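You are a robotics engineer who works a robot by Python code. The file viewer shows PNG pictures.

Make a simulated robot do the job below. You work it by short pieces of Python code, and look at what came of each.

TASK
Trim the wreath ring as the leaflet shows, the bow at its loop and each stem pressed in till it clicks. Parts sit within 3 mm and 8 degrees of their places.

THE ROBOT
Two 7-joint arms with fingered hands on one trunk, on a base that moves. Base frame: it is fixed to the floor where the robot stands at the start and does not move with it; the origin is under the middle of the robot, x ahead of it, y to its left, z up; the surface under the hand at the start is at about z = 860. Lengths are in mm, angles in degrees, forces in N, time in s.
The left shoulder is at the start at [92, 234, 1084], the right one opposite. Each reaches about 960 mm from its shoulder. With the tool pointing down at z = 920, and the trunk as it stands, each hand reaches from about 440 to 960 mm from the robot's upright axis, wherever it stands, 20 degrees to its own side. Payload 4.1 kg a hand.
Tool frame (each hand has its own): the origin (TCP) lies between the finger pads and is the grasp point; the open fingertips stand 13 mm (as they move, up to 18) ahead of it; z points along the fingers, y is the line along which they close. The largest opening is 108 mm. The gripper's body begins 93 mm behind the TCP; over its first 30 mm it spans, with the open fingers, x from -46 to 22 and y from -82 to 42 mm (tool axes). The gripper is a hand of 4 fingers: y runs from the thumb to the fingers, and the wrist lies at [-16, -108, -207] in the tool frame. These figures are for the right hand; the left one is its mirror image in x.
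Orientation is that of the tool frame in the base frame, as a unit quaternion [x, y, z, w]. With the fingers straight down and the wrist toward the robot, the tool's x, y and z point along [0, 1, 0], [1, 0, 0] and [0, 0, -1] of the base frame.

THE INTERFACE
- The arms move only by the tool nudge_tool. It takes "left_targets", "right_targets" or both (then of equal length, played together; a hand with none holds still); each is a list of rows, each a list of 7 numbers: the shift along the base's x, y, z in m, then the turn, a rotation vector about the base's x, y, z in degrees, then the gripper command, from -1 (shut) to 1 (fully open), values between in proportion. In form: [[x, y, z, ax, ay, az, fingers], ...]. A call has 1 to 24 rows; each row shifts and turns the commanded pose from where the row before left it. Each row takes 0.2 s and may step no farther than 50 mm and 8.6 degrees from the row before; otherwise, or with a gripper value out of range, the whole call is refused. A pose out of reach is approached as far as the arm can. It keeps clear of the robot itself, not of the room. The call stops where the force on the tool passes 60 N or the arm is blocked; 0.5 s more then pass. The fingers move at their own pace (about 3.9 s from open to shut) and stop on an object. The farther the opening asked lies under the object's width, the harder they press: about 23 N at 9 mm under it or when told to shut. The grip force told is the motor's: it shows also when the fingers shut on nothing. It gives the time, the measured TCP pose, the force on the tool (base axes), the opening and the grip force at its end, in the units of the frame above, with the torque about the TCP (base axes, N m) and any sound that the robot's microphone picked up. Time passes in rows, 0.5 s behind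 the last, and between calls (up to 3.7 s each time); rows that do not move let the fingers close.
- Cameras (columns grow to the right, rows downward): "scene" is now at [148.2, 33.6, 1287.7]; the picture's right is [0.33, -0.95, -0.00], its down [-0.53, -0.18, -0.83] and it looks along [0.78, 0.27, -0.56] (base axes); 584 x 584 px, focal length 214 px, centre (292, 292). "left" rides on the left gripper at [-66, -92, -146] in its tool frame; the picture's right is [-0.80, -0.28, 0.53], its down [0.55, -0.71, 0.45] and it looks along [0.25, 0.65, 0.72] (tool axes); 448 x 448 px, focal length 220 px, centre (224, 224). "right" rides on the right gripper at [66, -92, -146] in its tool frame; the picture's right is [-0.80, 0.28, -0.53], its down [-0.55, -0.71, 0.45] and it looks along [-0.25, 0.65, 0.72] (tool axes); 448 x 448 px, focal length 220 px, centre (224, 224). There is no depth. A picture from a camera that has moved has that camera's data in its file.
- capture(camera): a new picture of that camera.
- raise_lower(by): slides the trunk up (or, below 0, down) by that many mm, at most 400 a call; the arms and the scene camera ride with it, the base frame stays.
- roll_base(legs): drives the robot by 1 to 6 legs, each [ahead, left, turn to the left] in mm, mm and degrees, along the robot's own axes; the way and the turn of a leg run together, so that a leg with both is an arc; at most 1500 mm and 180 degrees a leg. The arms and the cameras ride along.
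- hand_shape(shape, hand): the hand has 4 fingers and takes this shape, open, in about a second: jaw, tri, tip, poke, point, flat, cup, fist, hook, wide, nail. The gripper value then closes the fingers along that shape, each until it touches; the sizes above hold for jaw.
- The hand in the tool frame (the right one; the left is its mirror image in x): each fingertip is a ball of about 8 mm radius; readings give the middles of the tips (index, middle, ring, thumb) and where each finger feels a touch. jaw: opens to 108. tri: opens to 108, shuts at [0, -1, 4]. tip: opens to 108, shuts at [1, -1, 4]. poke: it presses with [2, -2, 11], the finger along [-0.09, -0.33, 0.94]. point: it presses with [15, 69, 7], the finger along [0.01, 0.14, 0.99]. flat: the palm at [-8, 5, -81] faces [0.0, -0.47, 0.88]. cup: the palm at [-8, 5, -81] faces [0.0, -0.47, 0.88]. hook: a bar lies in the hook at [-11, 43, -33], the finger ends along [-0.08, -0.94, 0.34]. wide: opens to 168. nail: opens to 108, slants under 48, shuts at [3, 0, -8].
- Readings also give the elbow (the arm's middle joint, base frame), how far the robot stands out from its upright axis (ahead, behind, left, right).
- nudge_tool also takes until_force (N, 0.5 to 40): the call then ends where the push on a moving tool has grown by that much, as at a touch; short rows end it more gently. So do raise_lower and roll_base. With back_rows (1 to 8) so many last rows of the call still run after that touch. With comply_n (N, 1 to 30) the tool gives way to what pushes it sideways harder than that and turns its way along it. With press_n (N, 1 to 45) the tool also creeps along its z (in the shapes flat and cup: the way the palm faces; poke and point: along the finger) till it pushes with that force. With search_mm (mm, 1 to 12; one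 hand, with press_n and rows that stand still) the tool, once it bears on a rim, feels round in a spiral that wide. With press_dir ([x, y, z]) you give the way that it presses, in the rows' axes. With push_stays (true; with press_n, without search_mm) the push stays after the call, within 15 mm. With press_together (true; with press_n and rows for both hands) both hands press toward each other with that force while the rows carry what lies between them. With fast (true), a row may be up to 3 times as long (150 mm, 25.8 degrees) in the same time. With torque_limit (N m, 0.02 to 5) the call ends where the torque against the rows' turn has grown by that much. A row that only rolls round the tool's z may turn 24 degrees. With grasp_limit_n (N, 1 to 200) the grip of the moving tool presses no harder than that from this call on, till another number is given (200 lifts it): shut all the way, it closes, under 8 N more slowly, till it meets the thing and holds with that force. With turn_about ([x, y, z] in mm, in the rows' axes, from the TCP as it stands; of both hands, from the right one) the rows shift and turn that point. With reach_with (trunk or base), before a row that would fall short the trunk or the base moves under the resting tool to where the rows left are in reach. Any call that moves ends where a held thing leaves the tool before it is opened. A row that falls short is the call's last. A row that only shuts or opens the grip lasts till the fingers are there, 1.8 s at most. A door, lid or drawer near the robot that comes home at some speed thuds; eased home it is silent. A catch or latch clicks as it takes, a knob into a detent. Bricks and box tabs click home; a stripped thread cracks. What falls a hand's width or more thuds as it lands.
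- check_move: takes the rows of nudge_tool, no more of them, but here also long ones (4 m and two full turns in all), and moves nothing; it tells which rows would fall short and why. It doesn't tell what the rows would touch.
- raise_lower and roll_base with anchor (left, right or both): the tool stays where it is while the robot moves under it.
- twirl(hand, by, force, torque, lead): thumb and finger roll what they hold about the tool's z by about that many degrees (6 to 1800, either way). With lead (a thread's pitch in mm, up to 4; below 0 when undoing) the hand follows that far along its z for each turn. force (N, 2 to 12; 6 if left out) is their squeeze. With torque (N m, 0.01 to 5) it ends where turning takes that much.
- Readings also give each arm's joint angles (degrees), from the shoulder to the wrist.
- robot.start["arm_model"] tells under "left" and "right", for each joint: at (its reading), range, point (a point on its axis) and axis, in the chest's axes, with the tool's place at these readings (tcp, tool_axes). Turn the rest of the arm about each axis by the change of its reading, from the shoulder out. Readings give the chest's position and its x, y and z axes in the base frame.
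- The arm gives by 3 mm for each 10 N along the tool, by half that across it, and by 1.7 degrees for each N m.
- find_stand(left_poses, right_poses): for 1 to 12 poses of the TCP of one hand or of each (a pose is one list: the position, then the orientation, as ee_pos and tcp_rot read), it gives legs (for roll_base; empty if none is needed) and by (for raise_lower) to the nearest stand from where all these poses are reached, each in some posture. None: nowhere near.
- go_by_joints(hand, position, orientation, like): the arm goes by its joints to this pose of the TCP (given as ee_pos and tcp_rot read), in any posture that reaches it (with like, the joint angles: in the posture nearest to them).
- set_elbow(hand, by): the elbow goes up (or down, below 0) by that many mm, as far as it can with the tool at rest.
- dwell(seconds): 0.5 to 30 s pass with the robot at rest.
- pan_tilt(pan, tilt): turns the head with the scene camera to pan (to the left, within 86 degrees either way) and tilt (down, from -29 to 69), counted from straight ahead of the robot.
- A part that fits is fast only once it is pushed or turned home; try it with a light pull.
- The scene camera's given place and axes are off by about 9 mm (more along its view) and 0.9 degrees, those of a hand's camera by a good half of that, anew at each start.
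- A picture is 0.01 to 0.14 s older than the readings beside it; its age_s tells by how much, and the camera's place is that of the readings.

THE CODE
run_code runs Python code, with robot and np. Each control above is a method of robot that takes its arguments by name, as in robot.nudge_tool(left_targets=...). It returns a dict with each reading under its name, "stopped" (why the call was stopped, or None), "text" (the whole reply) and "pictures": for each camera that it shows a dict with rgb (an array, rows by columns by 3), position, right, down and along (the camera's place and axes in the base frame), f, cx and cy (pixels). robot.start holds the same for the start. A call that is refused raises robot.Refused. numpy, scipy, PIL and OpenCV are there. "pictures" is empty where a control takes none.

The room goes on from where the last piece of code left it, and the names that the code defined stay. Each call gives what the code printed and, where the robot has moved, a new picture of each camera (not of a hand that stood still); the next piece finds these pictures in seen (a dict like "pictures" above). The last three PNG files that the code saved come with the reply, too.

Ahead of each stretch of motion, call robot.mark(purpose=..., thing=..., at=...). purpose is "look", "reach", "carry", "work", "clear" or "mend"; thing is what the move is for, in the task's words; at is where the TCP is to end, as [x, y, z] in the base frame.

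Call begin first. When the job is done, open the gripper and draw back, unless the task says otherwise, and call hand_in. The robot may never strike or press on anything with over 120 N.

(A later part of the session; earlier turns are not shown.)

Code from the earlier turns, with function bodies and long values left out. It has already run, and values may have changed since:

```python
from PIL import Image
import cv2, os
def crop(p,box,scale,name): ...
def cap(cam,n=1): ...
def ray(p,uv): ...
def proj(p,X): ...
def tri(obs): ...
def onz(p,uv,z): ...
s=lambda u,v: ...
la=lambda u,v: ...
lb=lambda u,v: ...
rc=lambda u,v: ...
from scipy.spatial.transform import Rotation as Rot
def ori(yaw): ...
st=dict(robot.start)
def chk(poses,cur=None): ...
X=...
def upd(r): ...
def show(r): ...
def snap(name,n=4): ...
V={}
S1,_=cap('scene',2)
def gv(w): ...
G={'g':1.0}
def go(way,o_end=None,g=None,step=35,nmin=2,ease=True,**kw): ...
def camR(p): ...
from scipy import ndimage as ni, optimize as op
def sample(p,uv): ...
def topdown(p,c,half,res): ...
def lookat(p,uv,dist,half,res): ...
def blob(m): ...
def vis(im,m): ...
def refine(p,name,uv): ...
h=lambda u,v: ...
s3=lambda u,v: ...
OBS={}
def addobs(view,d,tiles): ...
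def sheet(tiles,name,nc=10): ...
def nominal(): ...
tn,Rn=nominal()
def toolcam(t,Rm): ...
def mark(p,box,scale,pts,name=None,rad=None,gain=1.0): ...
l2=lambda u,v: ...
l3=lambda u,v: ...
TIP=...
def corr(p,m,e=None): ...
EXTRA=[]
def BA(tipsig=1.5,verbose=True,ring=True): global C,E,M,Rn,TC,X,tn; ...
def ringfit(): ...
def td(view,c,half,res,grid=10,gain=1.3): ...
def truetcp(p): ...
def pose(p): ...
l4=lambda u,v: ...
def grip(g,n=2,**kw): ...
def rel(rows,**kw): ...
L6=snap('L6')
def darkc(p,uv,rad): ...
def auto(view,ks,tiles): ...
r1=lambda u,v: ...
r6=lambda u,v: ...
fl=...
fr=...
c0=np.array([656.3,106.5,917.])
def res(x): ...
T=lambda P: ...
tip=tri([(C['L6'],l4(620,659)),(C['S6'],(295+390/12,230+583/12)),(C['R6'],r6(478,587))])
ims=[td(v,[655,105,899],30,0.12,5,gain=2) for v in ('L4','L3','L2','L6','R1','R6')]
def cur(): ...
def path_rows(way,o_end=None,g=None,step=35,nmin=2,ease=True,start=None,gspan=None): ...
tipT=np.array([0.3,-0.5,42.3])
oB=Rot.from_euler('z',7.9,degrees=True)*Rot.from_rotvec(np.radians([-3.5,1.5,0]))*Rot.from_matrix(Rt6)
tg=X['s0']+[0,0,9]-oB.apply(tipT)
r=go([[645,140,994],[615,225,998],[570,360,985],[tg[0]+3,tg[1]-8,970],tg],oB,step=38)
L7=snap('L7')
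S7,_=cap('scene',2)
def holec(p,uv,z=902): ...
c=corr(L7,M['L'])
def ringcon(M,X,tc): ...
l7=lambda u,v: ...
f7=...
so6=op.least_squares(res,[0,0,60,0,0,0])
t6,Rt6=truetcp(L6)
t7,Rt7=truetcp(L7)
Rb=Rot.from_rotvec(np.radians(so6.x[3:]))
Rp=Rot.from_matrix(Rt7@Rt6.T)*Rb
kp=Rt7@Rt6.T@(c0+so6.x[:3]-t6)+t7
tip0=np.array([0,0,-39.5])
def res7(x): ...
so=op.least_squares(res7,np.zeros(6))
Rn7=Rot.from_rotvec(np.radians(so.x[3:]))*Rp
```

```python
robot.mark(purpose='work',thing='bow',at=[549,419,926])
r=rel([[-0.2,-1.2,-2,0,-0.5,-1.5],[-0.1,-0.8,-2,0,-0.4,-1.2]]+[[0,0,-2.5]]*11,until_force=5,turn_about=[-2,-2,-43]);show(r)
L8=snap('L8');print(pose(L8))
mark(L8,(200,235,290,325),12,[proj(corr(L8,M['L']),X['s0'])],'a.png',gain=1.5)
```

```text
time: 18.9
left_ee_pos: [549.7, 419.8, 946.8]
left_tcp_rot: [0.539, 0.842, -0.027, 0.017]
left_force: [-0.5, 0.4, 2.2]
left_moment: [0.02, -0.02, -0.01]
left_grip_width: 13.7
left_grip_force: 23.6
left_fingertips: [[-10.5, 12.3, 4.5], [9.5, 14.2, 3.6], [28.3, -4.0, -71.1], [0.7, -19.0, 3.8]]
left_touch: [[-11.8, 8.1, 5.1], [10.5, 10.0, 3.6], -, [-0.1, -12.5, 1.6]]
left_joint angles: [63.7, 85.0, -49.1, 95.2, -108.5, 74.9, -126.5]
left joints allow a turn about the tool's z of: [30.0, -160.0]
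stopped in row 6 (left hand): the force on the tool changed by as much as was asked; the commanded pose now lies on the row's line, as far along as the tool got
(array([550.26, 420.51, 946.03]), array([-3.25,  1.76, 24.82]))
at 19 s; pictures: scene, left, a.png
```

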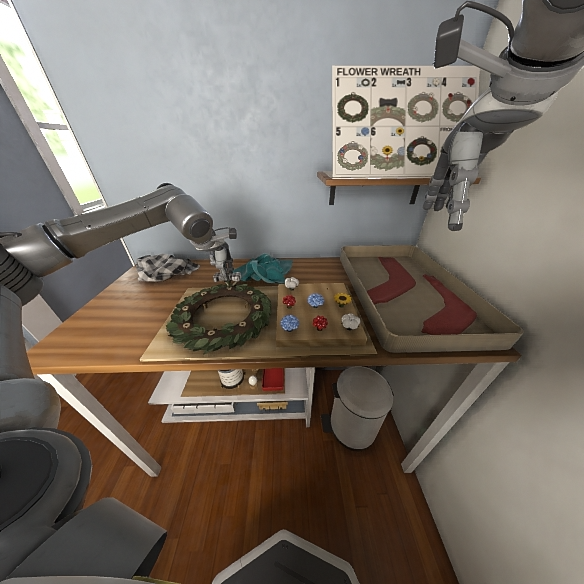

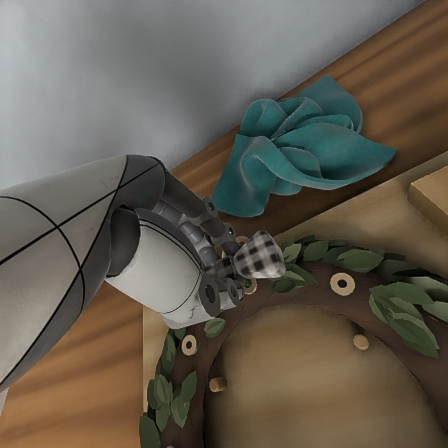

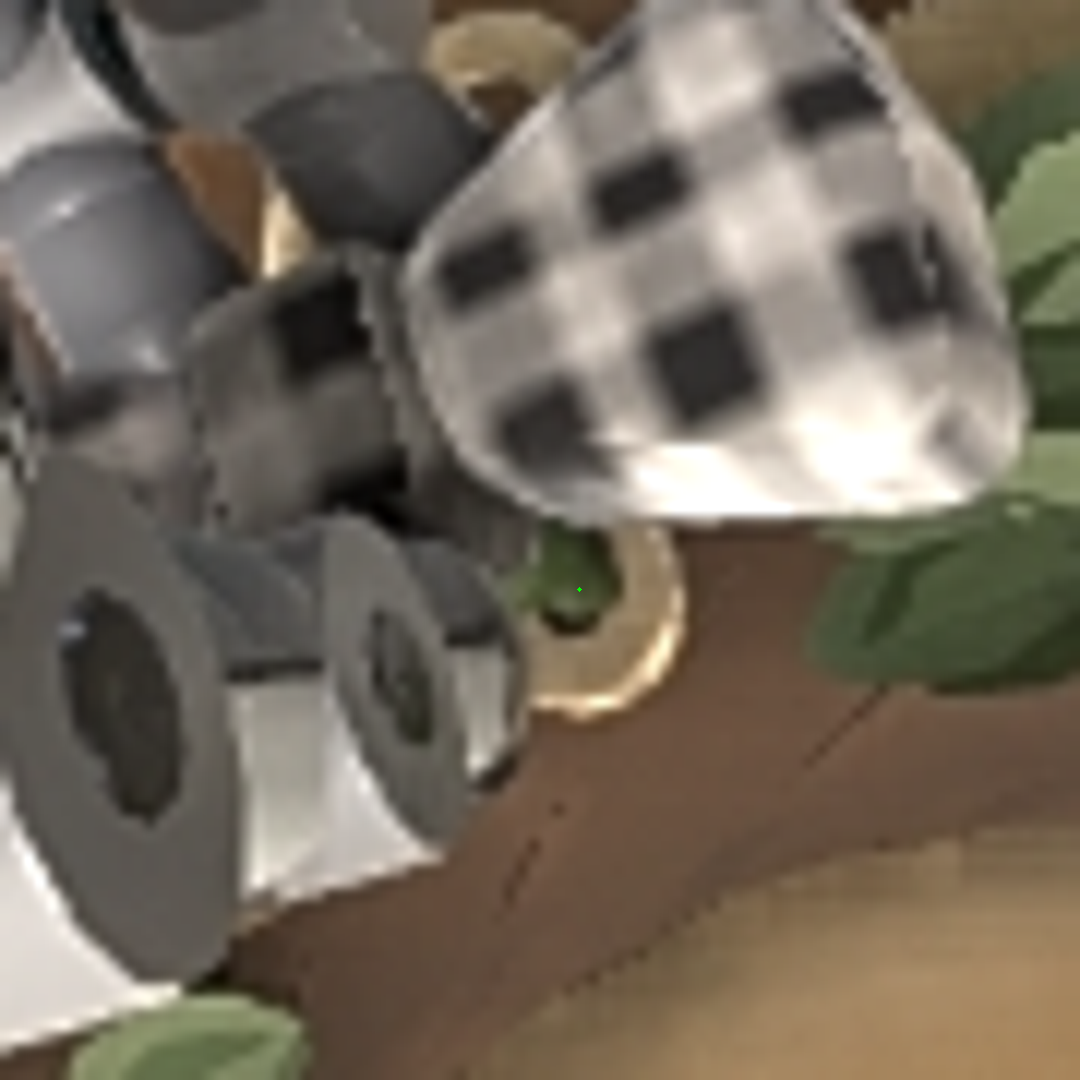

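```python
c=corr(L8,M['L']);d=onz(c,l7(575,597),902.4)-onz(c,l7(585,575),902.4);print(d)
r=rel([[d[0]*0.6,d[1]*0.6,0.8],[d[0]*0.4,d[1]*0.4,0]]+[[0,0,-2]]*12,until_force=5);show(r)
L9=snap('L9');print(pose(L9))
mark(L9,(200,235,290,325),12,[proj(corr(L9,M['L']),X['s0'])],'a.png',gain=1.5)
```

```text
[-1.71  0.8   0.  ]
time: 20.6
left_ee_pos: [548.4, 419.6, 946.9]
left_tcp_rot: [0.539, 0.842, -0.027, 0.017]
left_force: [-0.3, 0.1, 1.1]
left_moment: [-0.02, 0.01, -0.02]
left_grip_width: 14.1
left_grip_force: 22.5
left_fingertips: [[-10.6, 13.9, 4.5], [9.5, 14.2, 3.6], [28.3, -4.0, -71.1], [0.7, -19.0, 3.8]]
left_touch: [[-9.4, 8.4, 4.7], [10.9, 8.5, 4.8], -, [0.4, -12.4, 2.4]]
left_joint angles: [63.5, 85.2, -49.1, 95.4, -108.4, 74.9, -126.5]
left joints allow a turn about the tool's z of: [30.0, -160.0]
stopped in row 6 (left hand): the force on the tool changed by as much as was asked; the commanded pose now lies on the row's line, as far along as the tool got
(array([547.6 , 419.71, 946.58]), array([-3.37,  1.78, 24.71]))
at 21 s; pictures: scene, a.png
```

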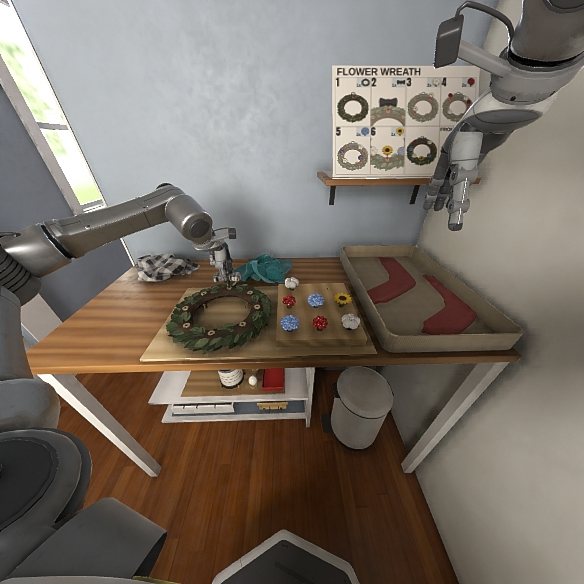

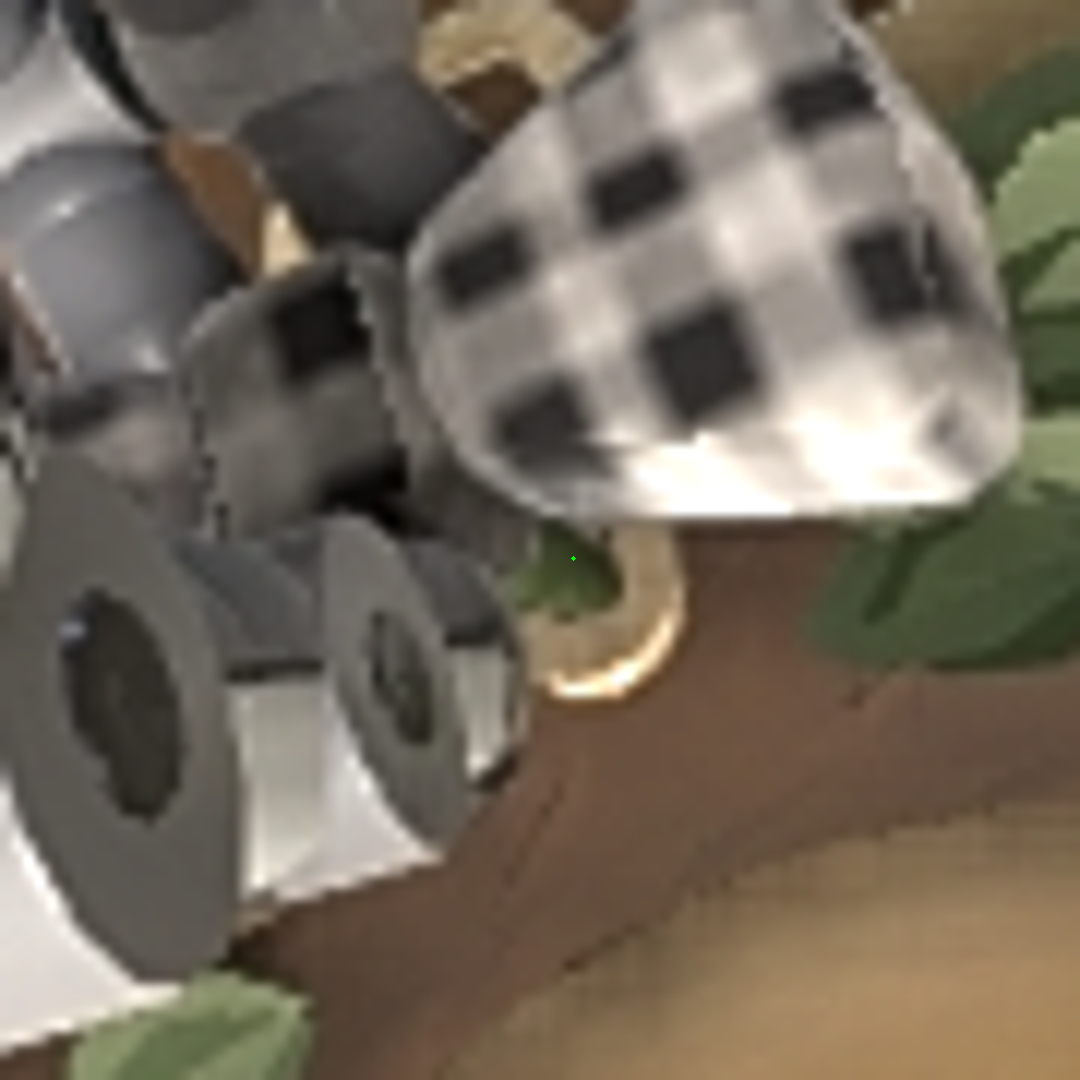

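```python
r=rel([[0,0,0]]*3,press_n=12,search_mm=3,press_dir=[0,0,-1]);show(r)
L10=snap('L10');print(pose(L10))
mark(L10,(200,235,290,325),12,[proj(corr(L10,M['L']),X['s0'])],'a.png',gain=1.5)
```

```text
time: 27.2
left_ee_pos: [551.5, 421.1, 925.6]
left_tcp_rot: [0.541, 0.841, -0.024, 0.009]
left_force: [-0.5, -0.1, 2.3]
left_mean force: [0.06, 0.64, 4.35]
left_moment: [-0.01, 0.05, 0.01]
left_grip_width: 13.9
left_grip_force: 23.3
left_fingertips: [[-7.9, 13.4, 4.8], [9.4, 13.8, 3.6], [28.3, -4.0, -71.1], [1.1, -19.1, 3.1]]
left_touch: [[-7.9, 8.0, 5.5], [7.8, 9.1, 4.6], -, [0.1, -12.5, 3.5]]
left_joint angles: [62.1, 84.3, -49.8, 95.4, -110.1, 73.6, -126.3]
left joints allow a turn about the tool's z of: [30.0, -320.0]
the left tool went since the first touch: [3.1, 1.7, -20.5]
heard: snap
stopped in row 3 (left hand): it sank and bears again, or is held from two sides; the commanded pose is now the measured one
(array([551.78, 421.51, 924.78]), array([-2.41,  1.7 , 24.34]))
at 27 s; pictures: scene, left, a.png
```

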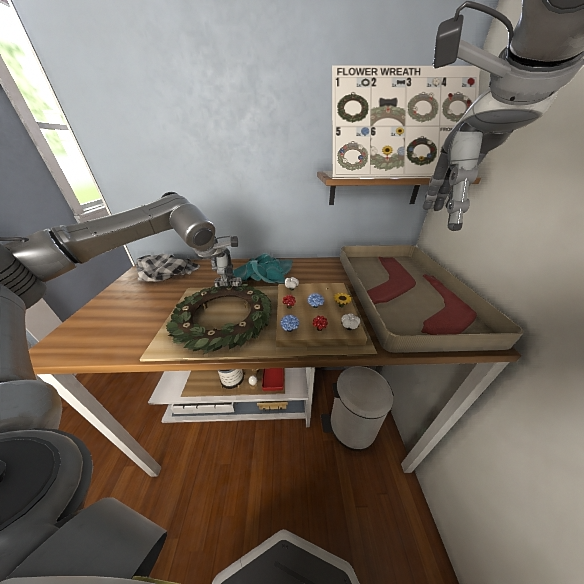

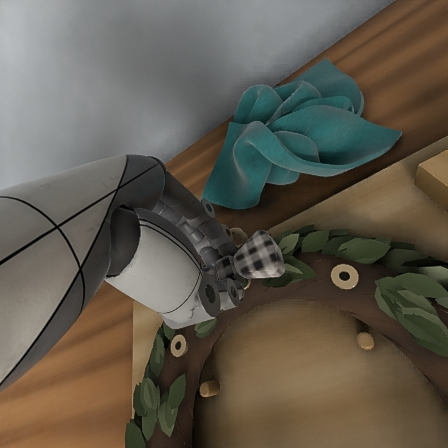

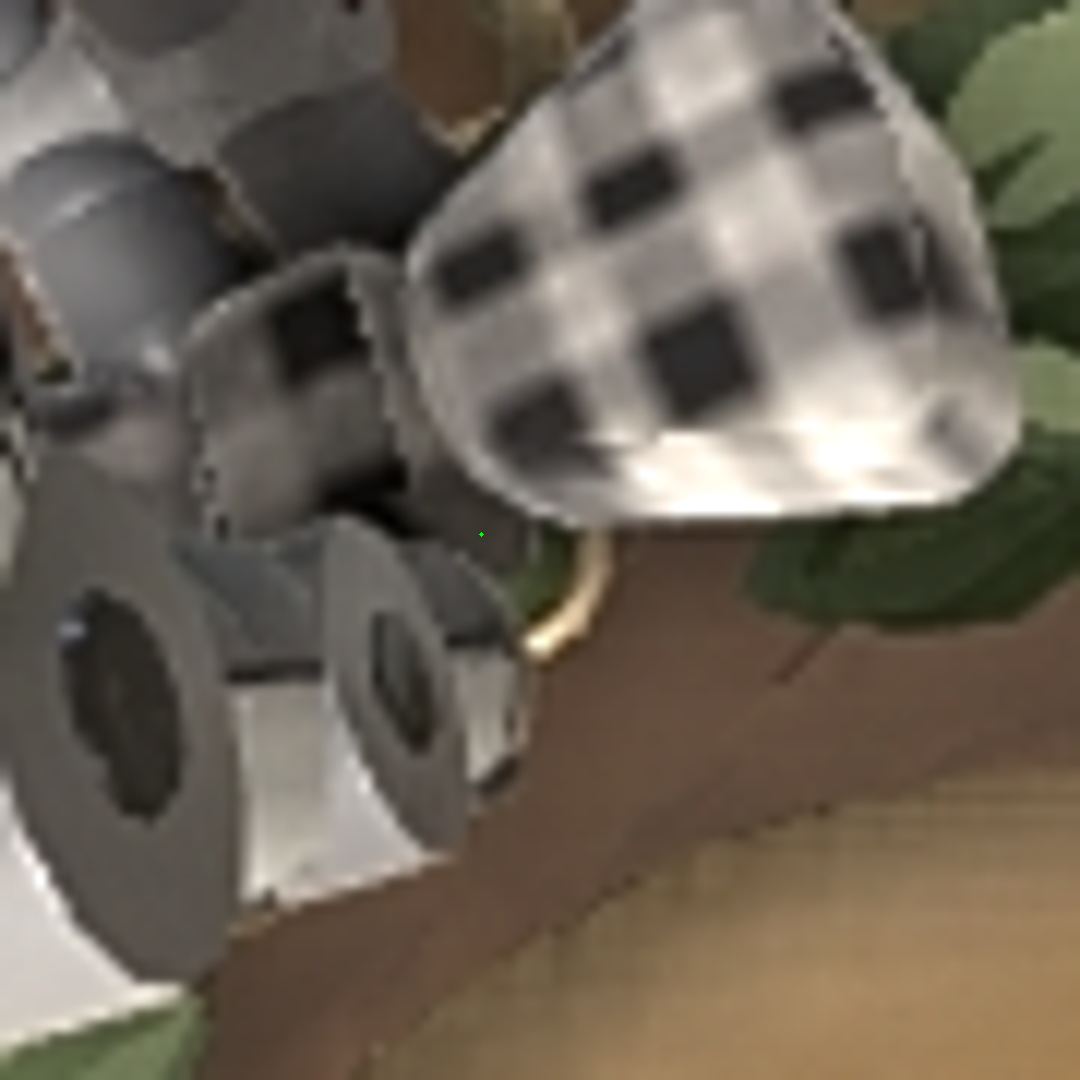

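```python
S10,_=cap('scene',3)
def sockets(p,ks,cam='L'):
    c=corr(p,M[cam]);out={}
    for k in ks:
        uv=holec(c,proj(c,X[k])) if cam=='L' else refine(c,k,proj(c,X[k]))[0]
        out[k]=onz(c,uv,X[k][2])[:2]-X[k][:2]
    return out
for p in (L7,L8,L9,L10): print(p['name'],sockets(p,['s1','s7']),'cam-tcp',truetcp(p)[0]-p['tcp'])
for p in (S1,S7,S10): print(sockets(p,['s1','s2','s4','s5','s6','s7','rA','bA','bB','sun'],'S'))
f10={'q4':(318,328),'q5':(478,266),'q6':(632,188),'q7':(698,358),'q8':(893,268),'q9':(820,98),'q10':(540,424),'q12':(75,412)}
c=corr(L10,M['L'])
def res10(x):
    T=lambda P:Rot.from_euler('z',x[3],degrees=True).apply(P-X['qh_bow'])+X['s0']+x[:3]
    return np.r_[np.concatenate([proj(c,T(X[k]))-l7(*a) for k,a in f10.items()])/0.25,x[:3]/[3,3,1]]
so=op.least_squares(res10,np.zeros(4));print(so.x,np.sqrt(np.mean(so.fun**2)))
Image.fromarray(np.hstack([mark(p,(160,270,290,365),6,[]) for p in (S7,S10)])).save('a.png')
```

```text
L7 {'s1': array([-0.27,  0.03]), 's7': array([-0.38,  0.02])} cam-tcp [0.04 0.85 0.45]
L8 {'s1': array([-0.41,  0.66]), 's7': array([-0.21,  0.64])} cam-tcp [ 0.56  0.71 -0.77]
L9 {'s1': array([-1.49, -0.44]), 's7': array([-1.33, -0.22])} cam-tcp [-0.8   0.11 -0.32]
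L10 {'s1': array([-0.15, -0.65]), 's7': array([ 0.66, -0.94])} cam-tcp [ 0.28  0.41 -0.82]
{'s1': array([-0.56, -0.97]), 's2': array([-0.96, -0.92]), 's4': array([1.23, 0.33]), 's5': array([ 0.63, -0.36]), 's6': array([0.86, 0.08]), 's7': array([-0.8 , -1.29]), 'rA': array([1.52, 0.12]), 'bA': array([ 0.43, -0.2 ]), 'bB': array([0.66, 0.08]), 'sun': array([ 0.03, -0.17])}
{'s1': array([-0.45, -0.54]), 's2': array([-1.26, -0.81]), 's4': array([0.94, 0.39]), 's5': array([ 0.19, -0.32]), 's6': array([0.11, 0.47]), 's7': array([0.32, 0.75]), 'rA': array([ 1.32, -0.18]), 'bA': array([ 0.33, -0.09]), 'bB': array([-0.1,  0.1]), 'sun': array([-0.14, -0.11])}
{'s1': array([ 0.18, -0.35]), 's2': array([-1.46, -1.3 ]), 's4': array([0.99, 0.49]), 's5': array([1.01, 0.42]), 's6': array([-0.19, -0.96]), 's7': array([-3.03,  2.65]), 'rA': array([ 1.66, -0.02]), 'bA': array([ 0.45, -0.12]), 'bB': array([0.22, 0.06]), 'sun': array([ 0.11, -0.09])}
[ 1.01  0.   -1.31 -0.17] 1.2108986606464718
at 27 s; pictures: a.png
```

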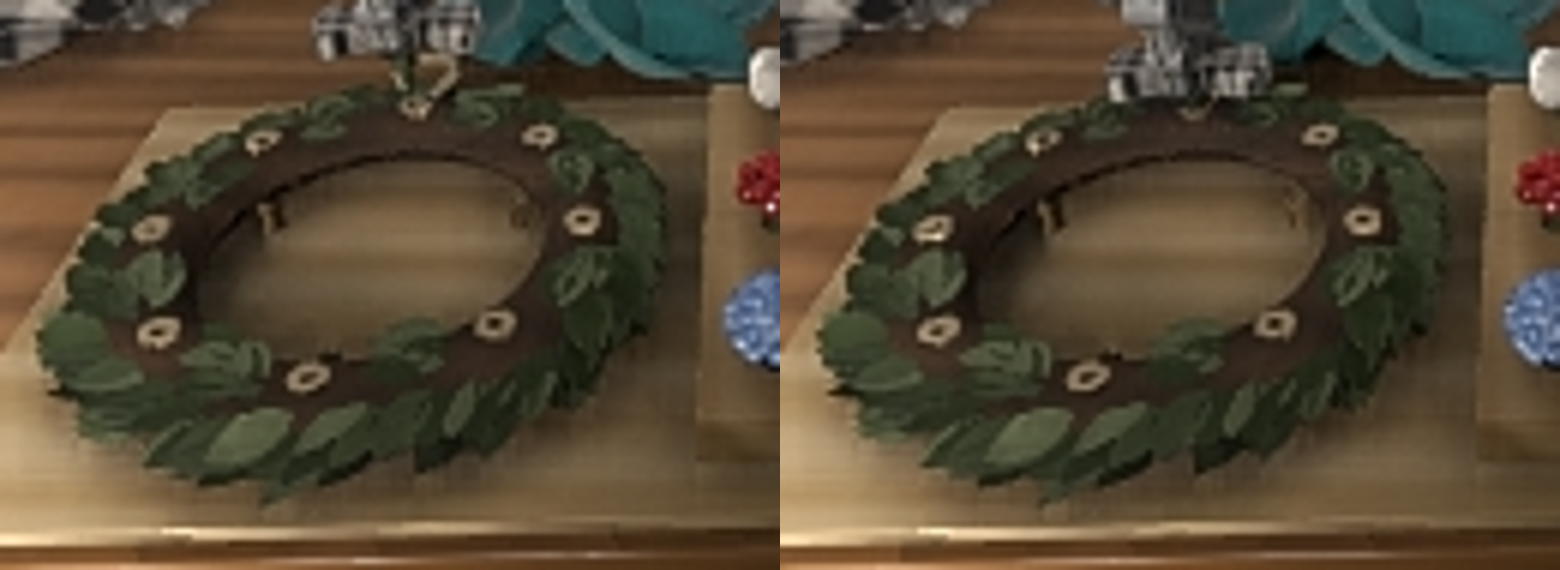

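```python
r=rel([[0,0,1.2],[0,0,1.2],[0,0,0],[0,0,0],[0,0,0]]);show(r)
L11=snap('L11');print(pose(L11),sockets(L11,['s1','s7']))
mark(L11,(200,235,290,325),12,[],'a.png',gain=1.5)
```

```text
time: 28.7
left_ee_pos: [551.8, 421.0, 925.8]
left_tcp_rot: [0.541, 0.841, -0.024, 0.009]
left_force: [-0.4, -0.5, -0.8]
left_mean force: [-0.64, -0.58, -0.86]
left_moment: [-0.03, 0.04, 0.06]
left_grip_width: 13.8
left_grip_force: 23.0
left_fingertips: [[-10.0, 14.1, 5.5], [9.4, 13.8, 3.6], [28.3, -4.0, -71.1], [1.1, -19.1, 3.1]]
left_touch: [[-10.6, 7.9, 4.5], [7.7, 8.8, 4.8], -, [0.1, -13.3, 3.2]]
left_joint angles: [62.2, 84.2, -49.8, 95.4, -110.2, 73.8, -126.1]
left joints allow a turn about the tool's z of: [30.0, -320.0]
(array([552.24, 420.49, 925.35]), array([-2.38,  1.74, 24.59])) {'s1': array([ 0.09, -2.11]), 's7': array([ 1.44, -2.08])}
at 29 s; pictures: scene, a.png
```

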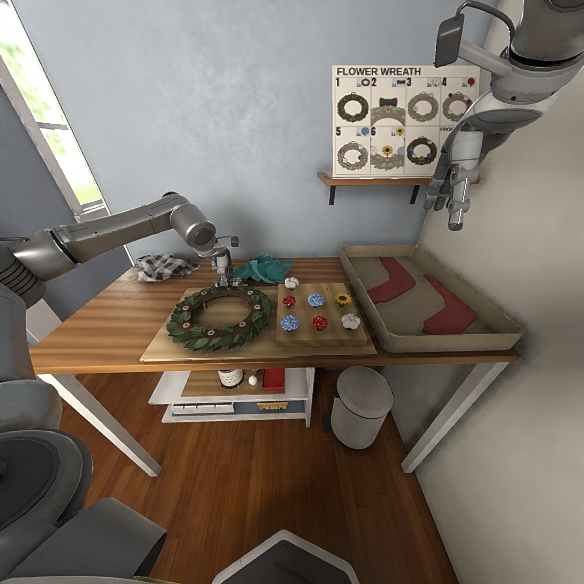

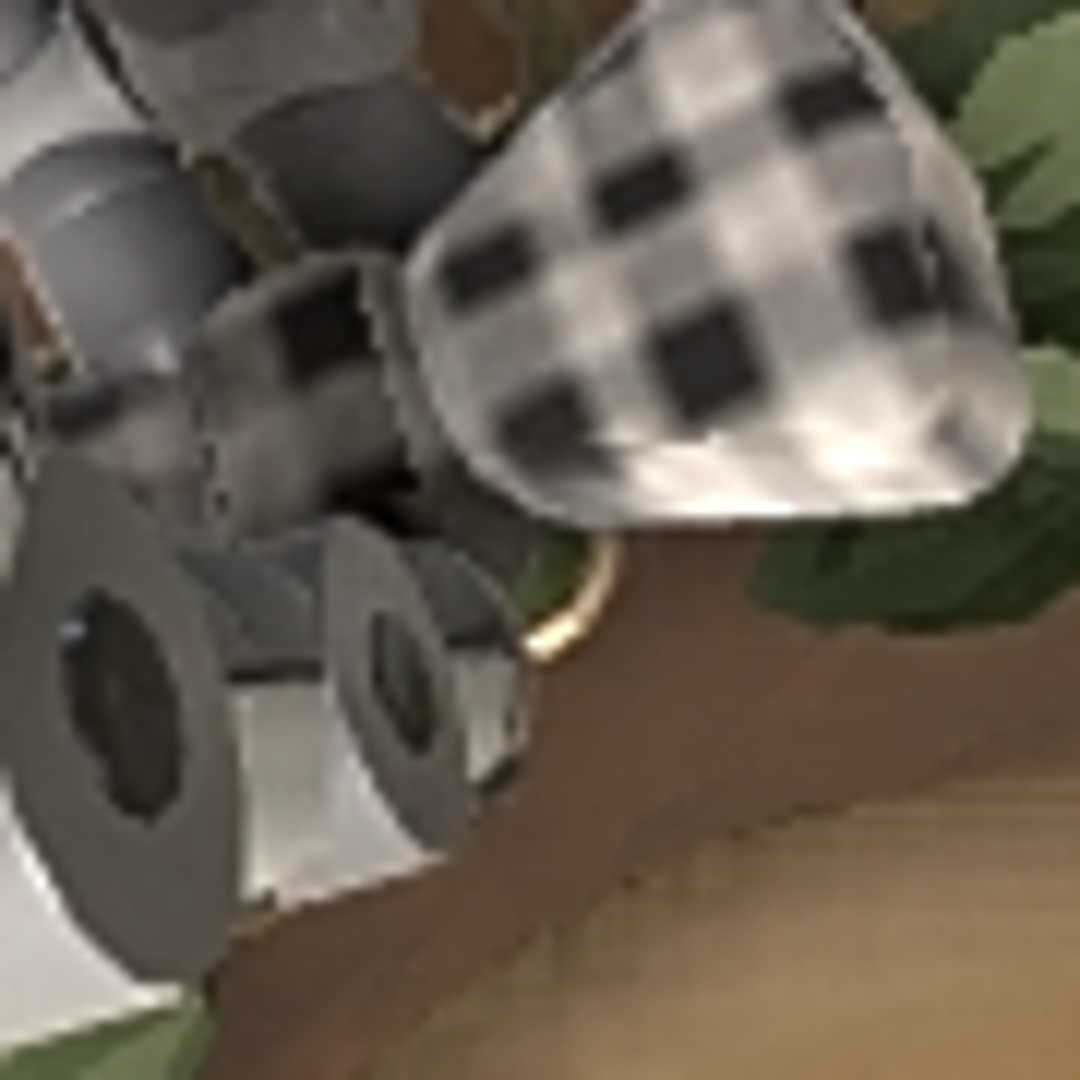

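```python
def cur():
    p=robot.capture(camera='left')['pictures']['left'];t,Rt=truetcp(p)
    return (t+np.array(st['left_ee_pos']))/2,Rot.from_matrix([Rt,Rot.from_quat(st['left_tcp_rot']).as_matrix()]).mean()
print({k:X[k] for k in ('wA','wB','rA','rB','bA','bB','sun')})
robot.mark(purpose='clear',thing='bow',at=[552,421,965])
G['g']=gv(56)
r=rel([[0,0,0],[0,0,6],[0,0,14],[0,0,20]]);show(r)
L12=snap('L12')
robot.mark(purpose='reach',thing='white stem',at=[614,218,924])
r=go([[570,365,980],[605,245,978],[612,221,966]],ori(20),gv(72),step=42);show(r)
L13=snap('L13');S13,_=cap('scene',2);R13,_=cap('right',4)
crop(L12,(130,200,400,448),4,'a.png')
c=corr(L13,M['L']);mark(L13,(190,215,320,345),8,[proj(c,X['wA'])],'b.png',gain=1.2)
```

```text
{'wA': array([613.24, 218.29, 922.12]), 'wB': array([487.07,  14.4 , 922.12]), 'rA': array([519.88, 193.52, 920.8 ]), 'rB': array([459.31,  87.43, 919.68]), 'bA': array([431.7 , 160.15, 920.62]), 'bB': array([548.37, 120.79, 920.26]), 'sun': array([576.02,  47.72, 925.61])}
time: 31.4
left_ee_pos: [550.4, 421.1, 965.4]
left_tcp_rot: [0.542, 0.84, -0.023, 0.01]
left_force: [0.5, 0.3, -0.1]
left_moment: [-0.01, 0.0, -0.02]
left_grip_width: 54.7
left_grip_force: 0.0
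left_fingertips: [[-9.3, 34.8, 4.1], [10.3, 36.3, 4.3], [27.1, -7.3, -60.1], [2.4, -36.0, 3.7]]
left_joint angles: [65.7, 84.8, -48.4, 94.2, -107.9, 77.7, -128.4]
left joints allow a turn about the tool's z of: [30.0, -150.0]
time: 33.4
left_ee_pos: [613.2, 222.1, 966.6]
left_tcp_rot: [0.574, 0.819, 0.003, 0.002]
left_force: [-0.2, 0.1, -0.8]
left_moment: [0.04, 0.0, 0.01]
left_grip_width: 71.3
left_grip_force: 0.0
left_fingertips: [[-8.6, 42.8, 5.0], [10.3, 44.4, 4.0], [27.1, -7.3, -60.1], [5.0, -44.1, 3.0]]
left_joint angles: [79.9, 59.1, -54.7, 90.6, -120.2, 90.3, -116.0]
left joints allow a turn about the tool's z of: [40.0, -120.0]
at 33 s; pictures: scene, left, a.png, b.png
```

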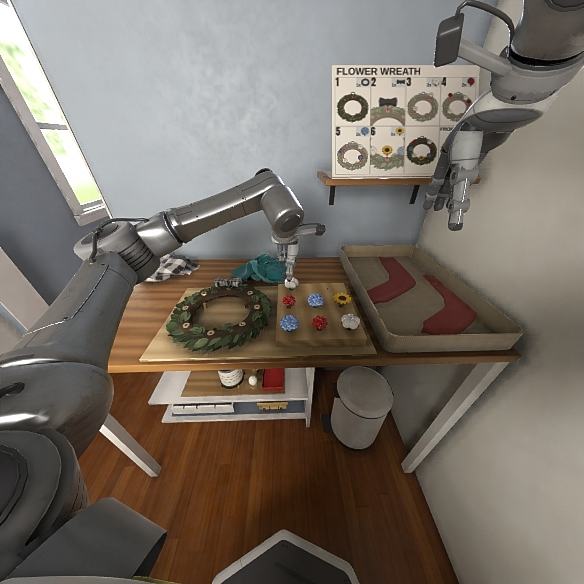

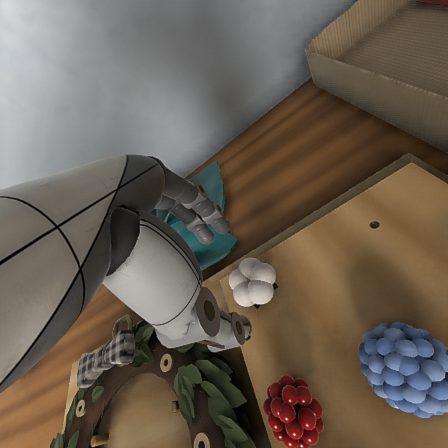

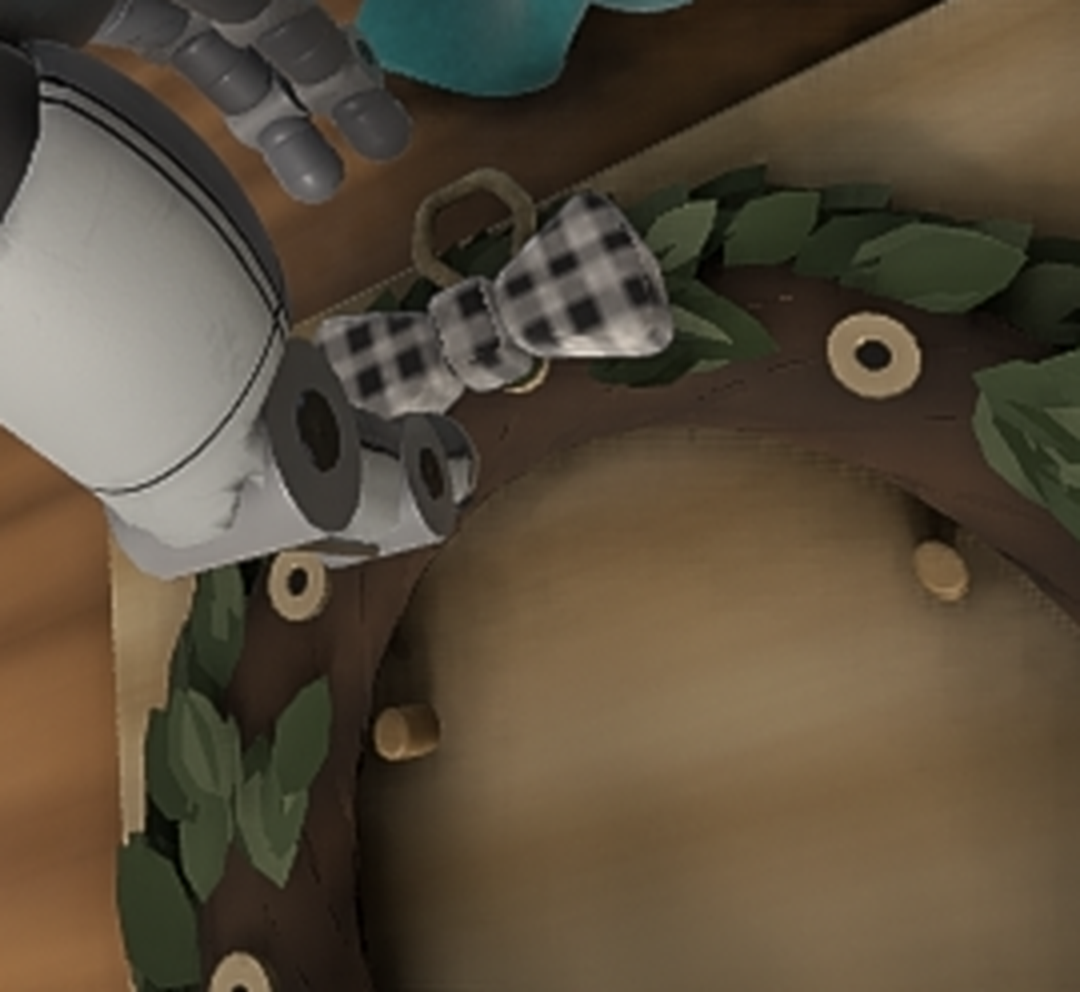

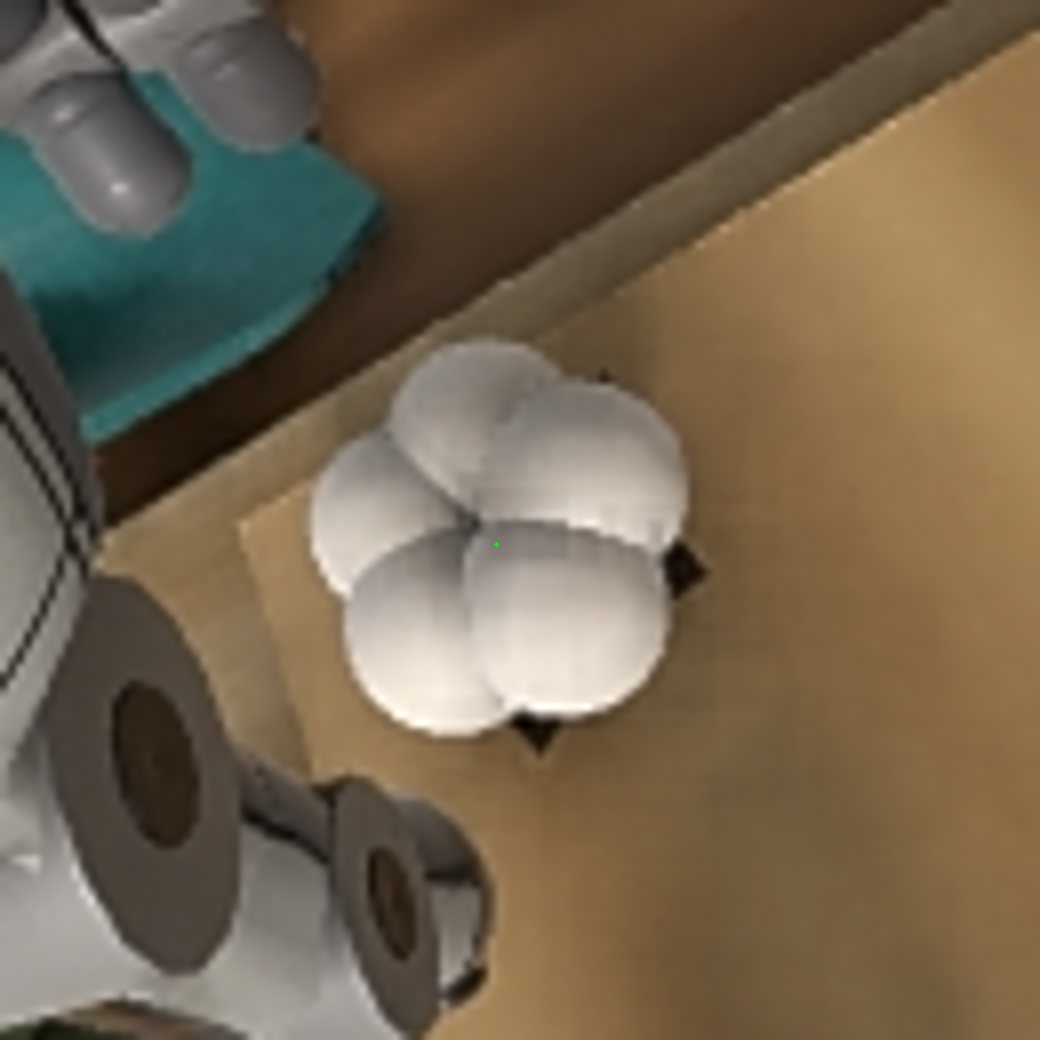

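```python
import inspect
def fuse(p):
    # mean of the camera's own reading and the one from the TCP reading
    if 'raw' not in p: p['raw']=dict(position=p['position'].copy(),right=p['right'],down=p['down'],along=p['along'])
    Rc=Rot.from_matrix([camR(p['raw']),p['R']@Rn]).mean(weights=[2,1]).as_matrix()
    t=(truetcp(p['raw'])[0]+p['tcp'])/2
    p.update(position=t+Rc@Rn.T@tn,right=Rc[:,0],down=Rc[:,1],along=Rc[:,2]);return p
tn,Rn=nominal();print(tn);NOM=(tn.copy(),Rn.copy())
nominal=lambda:NOM
for k,p in V.items():
    if k[0]=='L': fuse(p)
_snap=snap
def snap(name,n=4): return fuse(_snap(name,n))
def cur():
    p=dict(robot.capture(camera='left')['pictures']['left']);p['tcp']=np.array(st['left_ee_pos']);p['R']=Rot.from_quat(st['left_tcp_rot']).as_matrix()
    t,Rt=truetcp(fuse(p));return t,Rot.from_matrix(Rt)
def BA(tipsig=1.5,verbose=(),ring=True):
    global M,E,X,C,TC
    cnt={}
    for v,k in OBS: cnt.setdefault(k,[]).append(v)
    names=[k for k in cnt if len(cnt[k])>1];views=sorted({v for v,k in OBS})
    x0=np.r_[M['L'],M['R'],M['S'],np.zeros(6*len(views)),np.concatenate([X[k] if k in X else tri([(corr(V[v],M[v[0]]),OBS[(v,k)]) for v in cnt[k]])[0] for k in names])]
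    byv={v:[k for k in names if (v,k) in OBS] for v in views}
    sig=lambda v,k:{'s':0.2 if v[0]=='L' else 0.3,'r':0.6,'b':0.6,'w':0.8,'q':0.4,'k':0.6,'d':0.6,'h':0.2,'p':0.25}[k[0]]
    UV={v:np.array([OBS[(v,k)] for k in byv[v]]) for v in views};SG={v:np.array([sig(v,k) for k in byv[v]])[:,None] for v in views};CR={v:camR(V[v]) for v in views}
    def unpack(x):
        return dict(zip('LRS',x[:18].reshape(3,6))),dict(zip(views,x[18:18+6*len(views)].reshape(-1,6))),dict(zip(names,x[18+6*len(views):].reshape(-1,3)))
    rm=lambda a:cv2.Rodrigues(np.radians(a))[0]
    def res(x):
        M,E,X=unpack(x);r=[];MR={c:rm(M[c][3:]) for c in M}
        for v in views:
            if byv[v]:
                pos=V[v]['position']+CR[v]@M[v[0]][:3]+E[v][:3];Rc=rm(E[v][3:])@CR[v]@MR[v[0]]
                d=(np.array([X[k] for k in byv[v]])-pos)@Rc
                r.append(((V[v]['cx']+V[v]['f']*d[:,:2]/d[:,2:]-UV[v])/SG[v]).ravel())
            r.append(E[v]/np.array([.45,.45,.45,.07,.07,.07]))
        for c,sc in (('L',.55),('R',.55),('S',1)): r.append(M[c]/(sc*np.array([6,6,9,.6,.6,.6])))
        tc=corr(toolcam(tn,Rn),M['L'])
        for t,uv in TIP: r.append((proj(tc,t)-uv)/tipsig)
        z=np.array([X[f's{i}'][2] for i in range(8)]);r.append((z-z.mean())/0.2)
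        for f in EXTRA: r.append(f(M,X,tc))
        return np.concatenate(r)
    sol=op.least_squares(res,x0,loss='soft_l1',f_scale=2.0,x_scale='jac',max_nfev=15);M,E,X=unpack(sol.x)
    sM,sE,sX=unpack(np.sqrt(np.diag(np.linalg.inv(sol.jac.T@sol.jac))))
    C={v:corr(V[v],M[v[0]],E[v]) for v in views};TC=corr(toolcam(tn,Rn),M['L'])
    print('rms',round(np.sqrt(np.mean(sol.fun**2)),2),'L',M['L'],sM['L'])
    for k in verbose: print(k,X[k],sX[k],' '.join(f'{v}:{np.linalg.norm(proj(C[v],X[k])-OBS[(v,k)]):.1f}' for v in cnt[k]))
V.update(R13=R13,S13=S13)
tiles=[];auto('L13',['wA'],tiles);auto('R13',['sun','bB','rB','wB'],tiles);sheet(tiles,'a.png',5)
for v in ('L13','R13'):
    c=corr(V[v],M[v[0]]);OBS[(v,'qh_bow')]=holec(c,proj(c,X['qh_bow']),897.5)
OBS[('L13','k_fl')]=np.array((190+238/8,215+524/8))
BA(verbose=['wA','wB','rA','rB','bA','bB','sun','qh_bow','k_fl','k_fr','s0','s1'])
print(sockets(L12,['s1','s7']),sockets(L13,['s7']))
```

```text
[ -65.69  -91.23 -146.28]
rms 0.38 L [-0.68  0.75  2.63 -0.24 -0.11 -0.53] [0.66 0.67 2.32 0.11 0.08 0.09]
wA [613.63 218.51 921.9 ] [1.7  1.5  2.69] L0:0.1 L1:0.1 L2:0.1 R1:0.3 L13:0.2
wB [487.79  14.84 921.97] [1.62 1.33 2.44] S0:0.1 R0:0.3 L1:0.2 S1:0.1 R1:0.3 R13:0.3
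rA [520.5  193.81 920.51] [1.32 1.2  1.8 ] S0:0.1 L0:0.2 L1:0.1 L2:0.1 L3:0.1 S1:0.3 S6:0.1
rB [459.85  87.77 919.77] [1.44 1.19 1.97] S0:0.2 L0:0.1 L1:0.1 L2:0.1 S1:0.0 R1:0.2 S6:0.1 R6:0.4 R13:0.4
bA [432.29 160.31 920.46] [1.53 1.16 2.3 ] S0:0.2 L0:0.1 L1:0.2 L2:0.1 S1:0.1 S6:0.1
bB [548.85 121.17 920.28] [1.51 1.23 2.07] S0:0.1 L0:0.2 L1:0.1 L2:0.1 S1:0.2 R1:0.0 S6:0.1 R6:0.2 R13:0.1
sun [576.6   48.29 925.72] [1.37 1.2  1.76] S0:0.1 L0:0.1 R0:0.1 L1:0.1 L2:0.1 L3:0.2 S1:0.1 R1:0.2 L4:0.1 L6:0.1 S6:0.1 R6:0.2 R13:0.1
qh_bow [656.07 106.22 896.14] [1.45 1.29 2.19] L6:0.2 R6:0.1 L13:0.1 R13:0.2
k_fl [630.17 272.64 895.85] [1.74 1.64 2.66] L2:0.4 S0:0.4 L0:0.4 L13:0.2
k_fr [706.86  58.95 902.02] [2.02 1.38 2.84] L3:0.6 L2:0.6 R0:1.1 L4:0.5 L6:0.5 R6:0.5
s0 [548.27 417.94 902.07] [1.14 1.07 1.67] S0:0.3 L0:0.2 L1:0.1 L3:0.1 L6:0.0 L7:0.1 L4:0.1
s1 [545.95 337.76 902.04] [1.17 1.09 1.66] S0:0.1 L0:0.1 L1:0.2 L2:0.1 L3:0.1 S1:0.2 L4:0.1 L6:0.0 S6:0.1 L7:0.0
{'s1': array([-1.01, -0.79]), 's7': array([ 0.49, -0.79])} {'s7': array([ 1.63, -0.85])}
at 33 s; pictures: a.png
```

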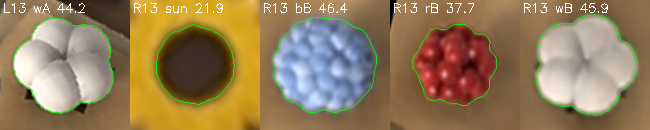

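```python
def gpos(k,z,yaw=20): 
    P=X[k].copy();P[2]=z;return P-ori(yaw).apply([0.7,0,0])
P=gpos('wA',924)
r=go([P+[0,0,25],P],ori(20),gv(66),step=16)
A0=snap('LA0');print(pose(A0))
r=grip(-1,2,grasp_limit_n=16);show(r)
A1=snap('LA1');print(pose(A1))
Image.fromarray(np.hstack([mark(p,(180,220,290,330),7,[proj(corr(p,M['L']),X['wA'])],gain=1.2) for p in (A0,A1)])).save('a.png')
```

```text
(array([613.59, 217.76, 923.21]), array([ 0.02,  0.23, 19.91]))
time: 36.7
left_ee_pos: [613.3, 217.4, 923.9]
left_tcp_rot: [0.574, 0.819, -0.002, -0.001]
left_force: [0.2, -0.1, 0.4]
left_mean force: [0.55, 0.23, 0.13]
left_moment: [0.05, 0.0, 0.0]
left_grip_width: 38.2
left_grip_force: 15.9
left_fingertips: [[-8.9, 26.6, 4.5], [9.9, 26.4, 4.1], [26.2, -6.9, -68.5], [1.9, -27.3, 2.5]]
left_touch: [[-8.4, 21.4, 5.0], [8.1, 21.0, 3.5], -, [1.1, -23.0, 1.7]]
left_joint angles: [76.7, 58.2, -56.2, 91.6, -122.4, 87.5, -113.8]
left joints allow a turn about the tool's z of: [40.0, -130.0]
(array([613.43, 217.85, 923.65]), array([-0.04,  0.16, 19.97]))
at 37 s; pictures: scene, left, a.png
```

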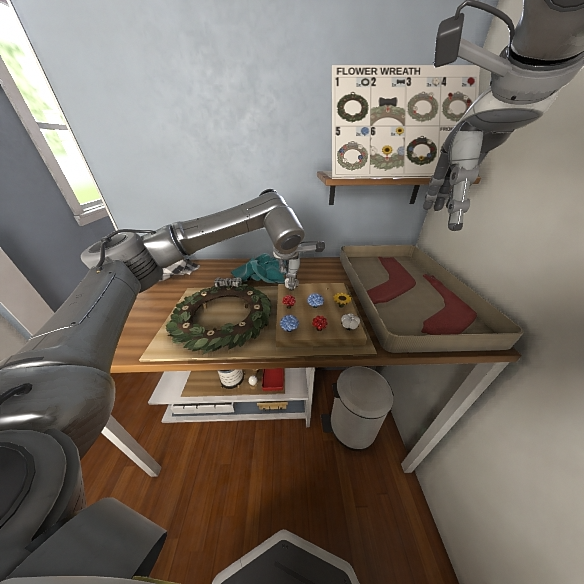

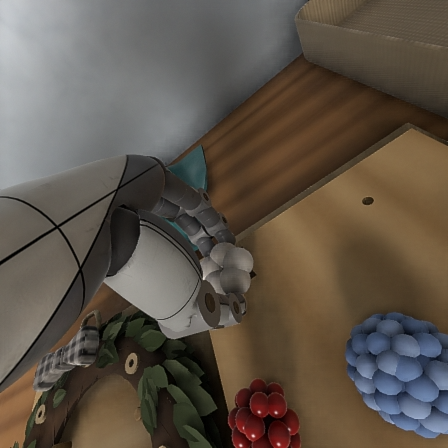

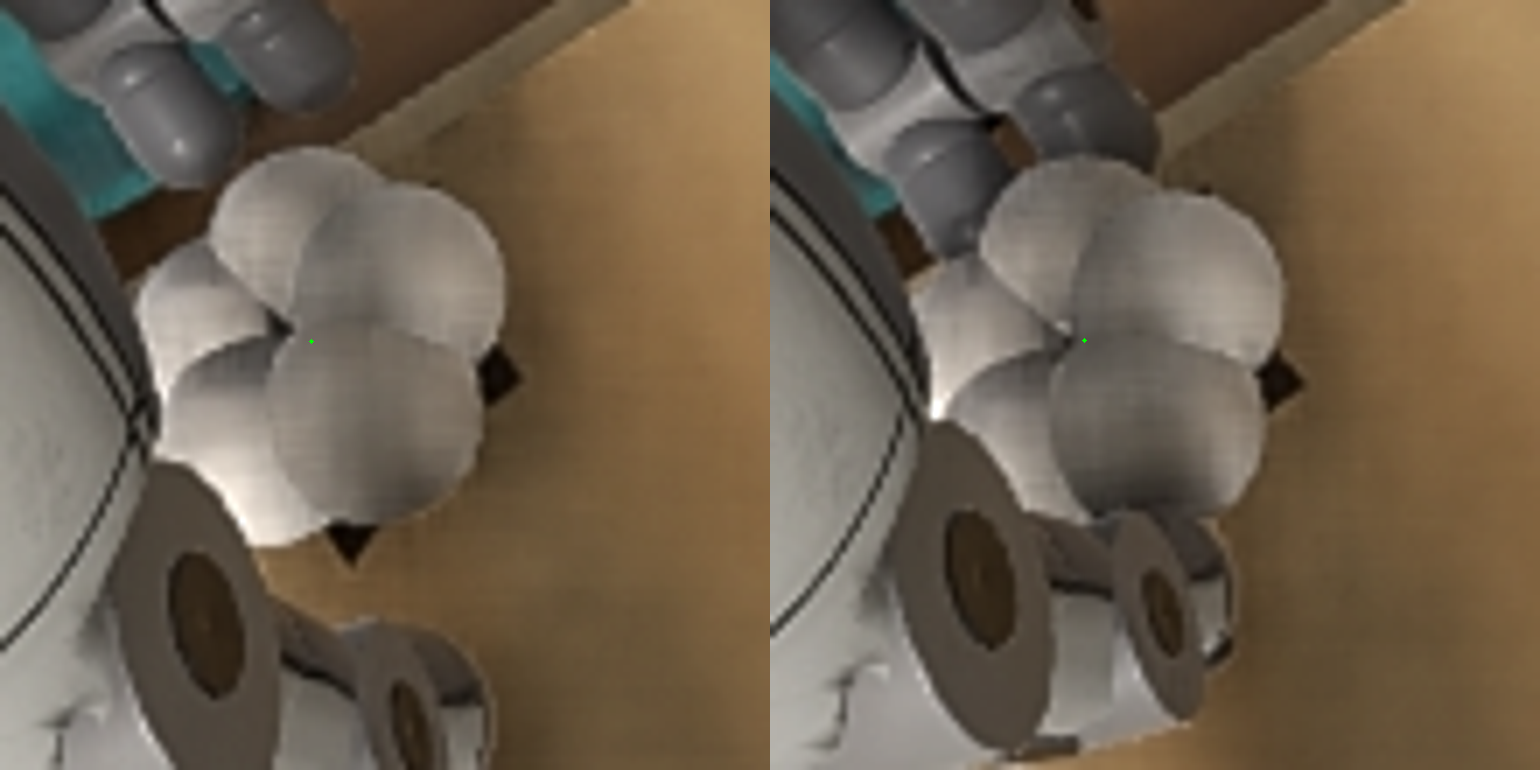

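```python
robot.mark(purpose='carry',thing='white stem',at=[546,338,929])
r=rel([[0,0,d] for d in (5,9,12,14,12)]);show(r)
A2=snap('LA2');SA,_=cap('scene',3);print(pose(A2))
def stemview(pl,ps,k,name,tipT=(0,0,47)):
    t,Rt=truetcp(pl);cs=corr(ps,M['S']);cl=corr(pl,M['L']);u=proj(cs,t+Rt@[0,0,25]).round().astype(int)
    a=mark(pl,(180,220,290,330),7,[proj(TC,tipT),proj(cl,k)],gain=1.2)
    b=mark(ps,(u[0]-24,u[1]-24,u[0]+24,u[1]+24),16,[proj(cs,t+Rt@np.array(tipT)),proj(cs,k)],gain=1.4)
    Image.fromarray(np.hstack([a[:768],b])).save(name)
stemview(A2,SA,[*X['wA'][:2],896.3],'a.png')
```

```text
time: 38.4
left_ee_pos: [613.8, 216.3, 975.6]
left_tcp_rot: [0.574, 0.819, -0.003, -0.001]
left_force: [0.2, -0.2, -0.5]
left_moment: [0.02, -0.01, 0.02]
left_grip_width: 37.6
left_grip_force: 15.8
left_fingertips: [[-10.4, 25.1, 4.4], [9.9, 26.4, 4.1], [26.7, -4.2, -70.8], [2.2, -29.4, 3.5]]
left_touch: [[-9.5, 20.5, 4.8], [7.6, 20.6, 4.8], -, [0.9, -22.9, 2.0]]
left_joint angles: [81.1, 58.7, -55.0, 89.5, -119.2, 90.8, -116.4]
left joints allow a turn about the tool's z of: [40.0, -120.0]
(array([612.97, 216.26, 974.89]), array([-0.07,  0.28, 19.94]))
at 38 s; pictures: scene, left, a.png
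```

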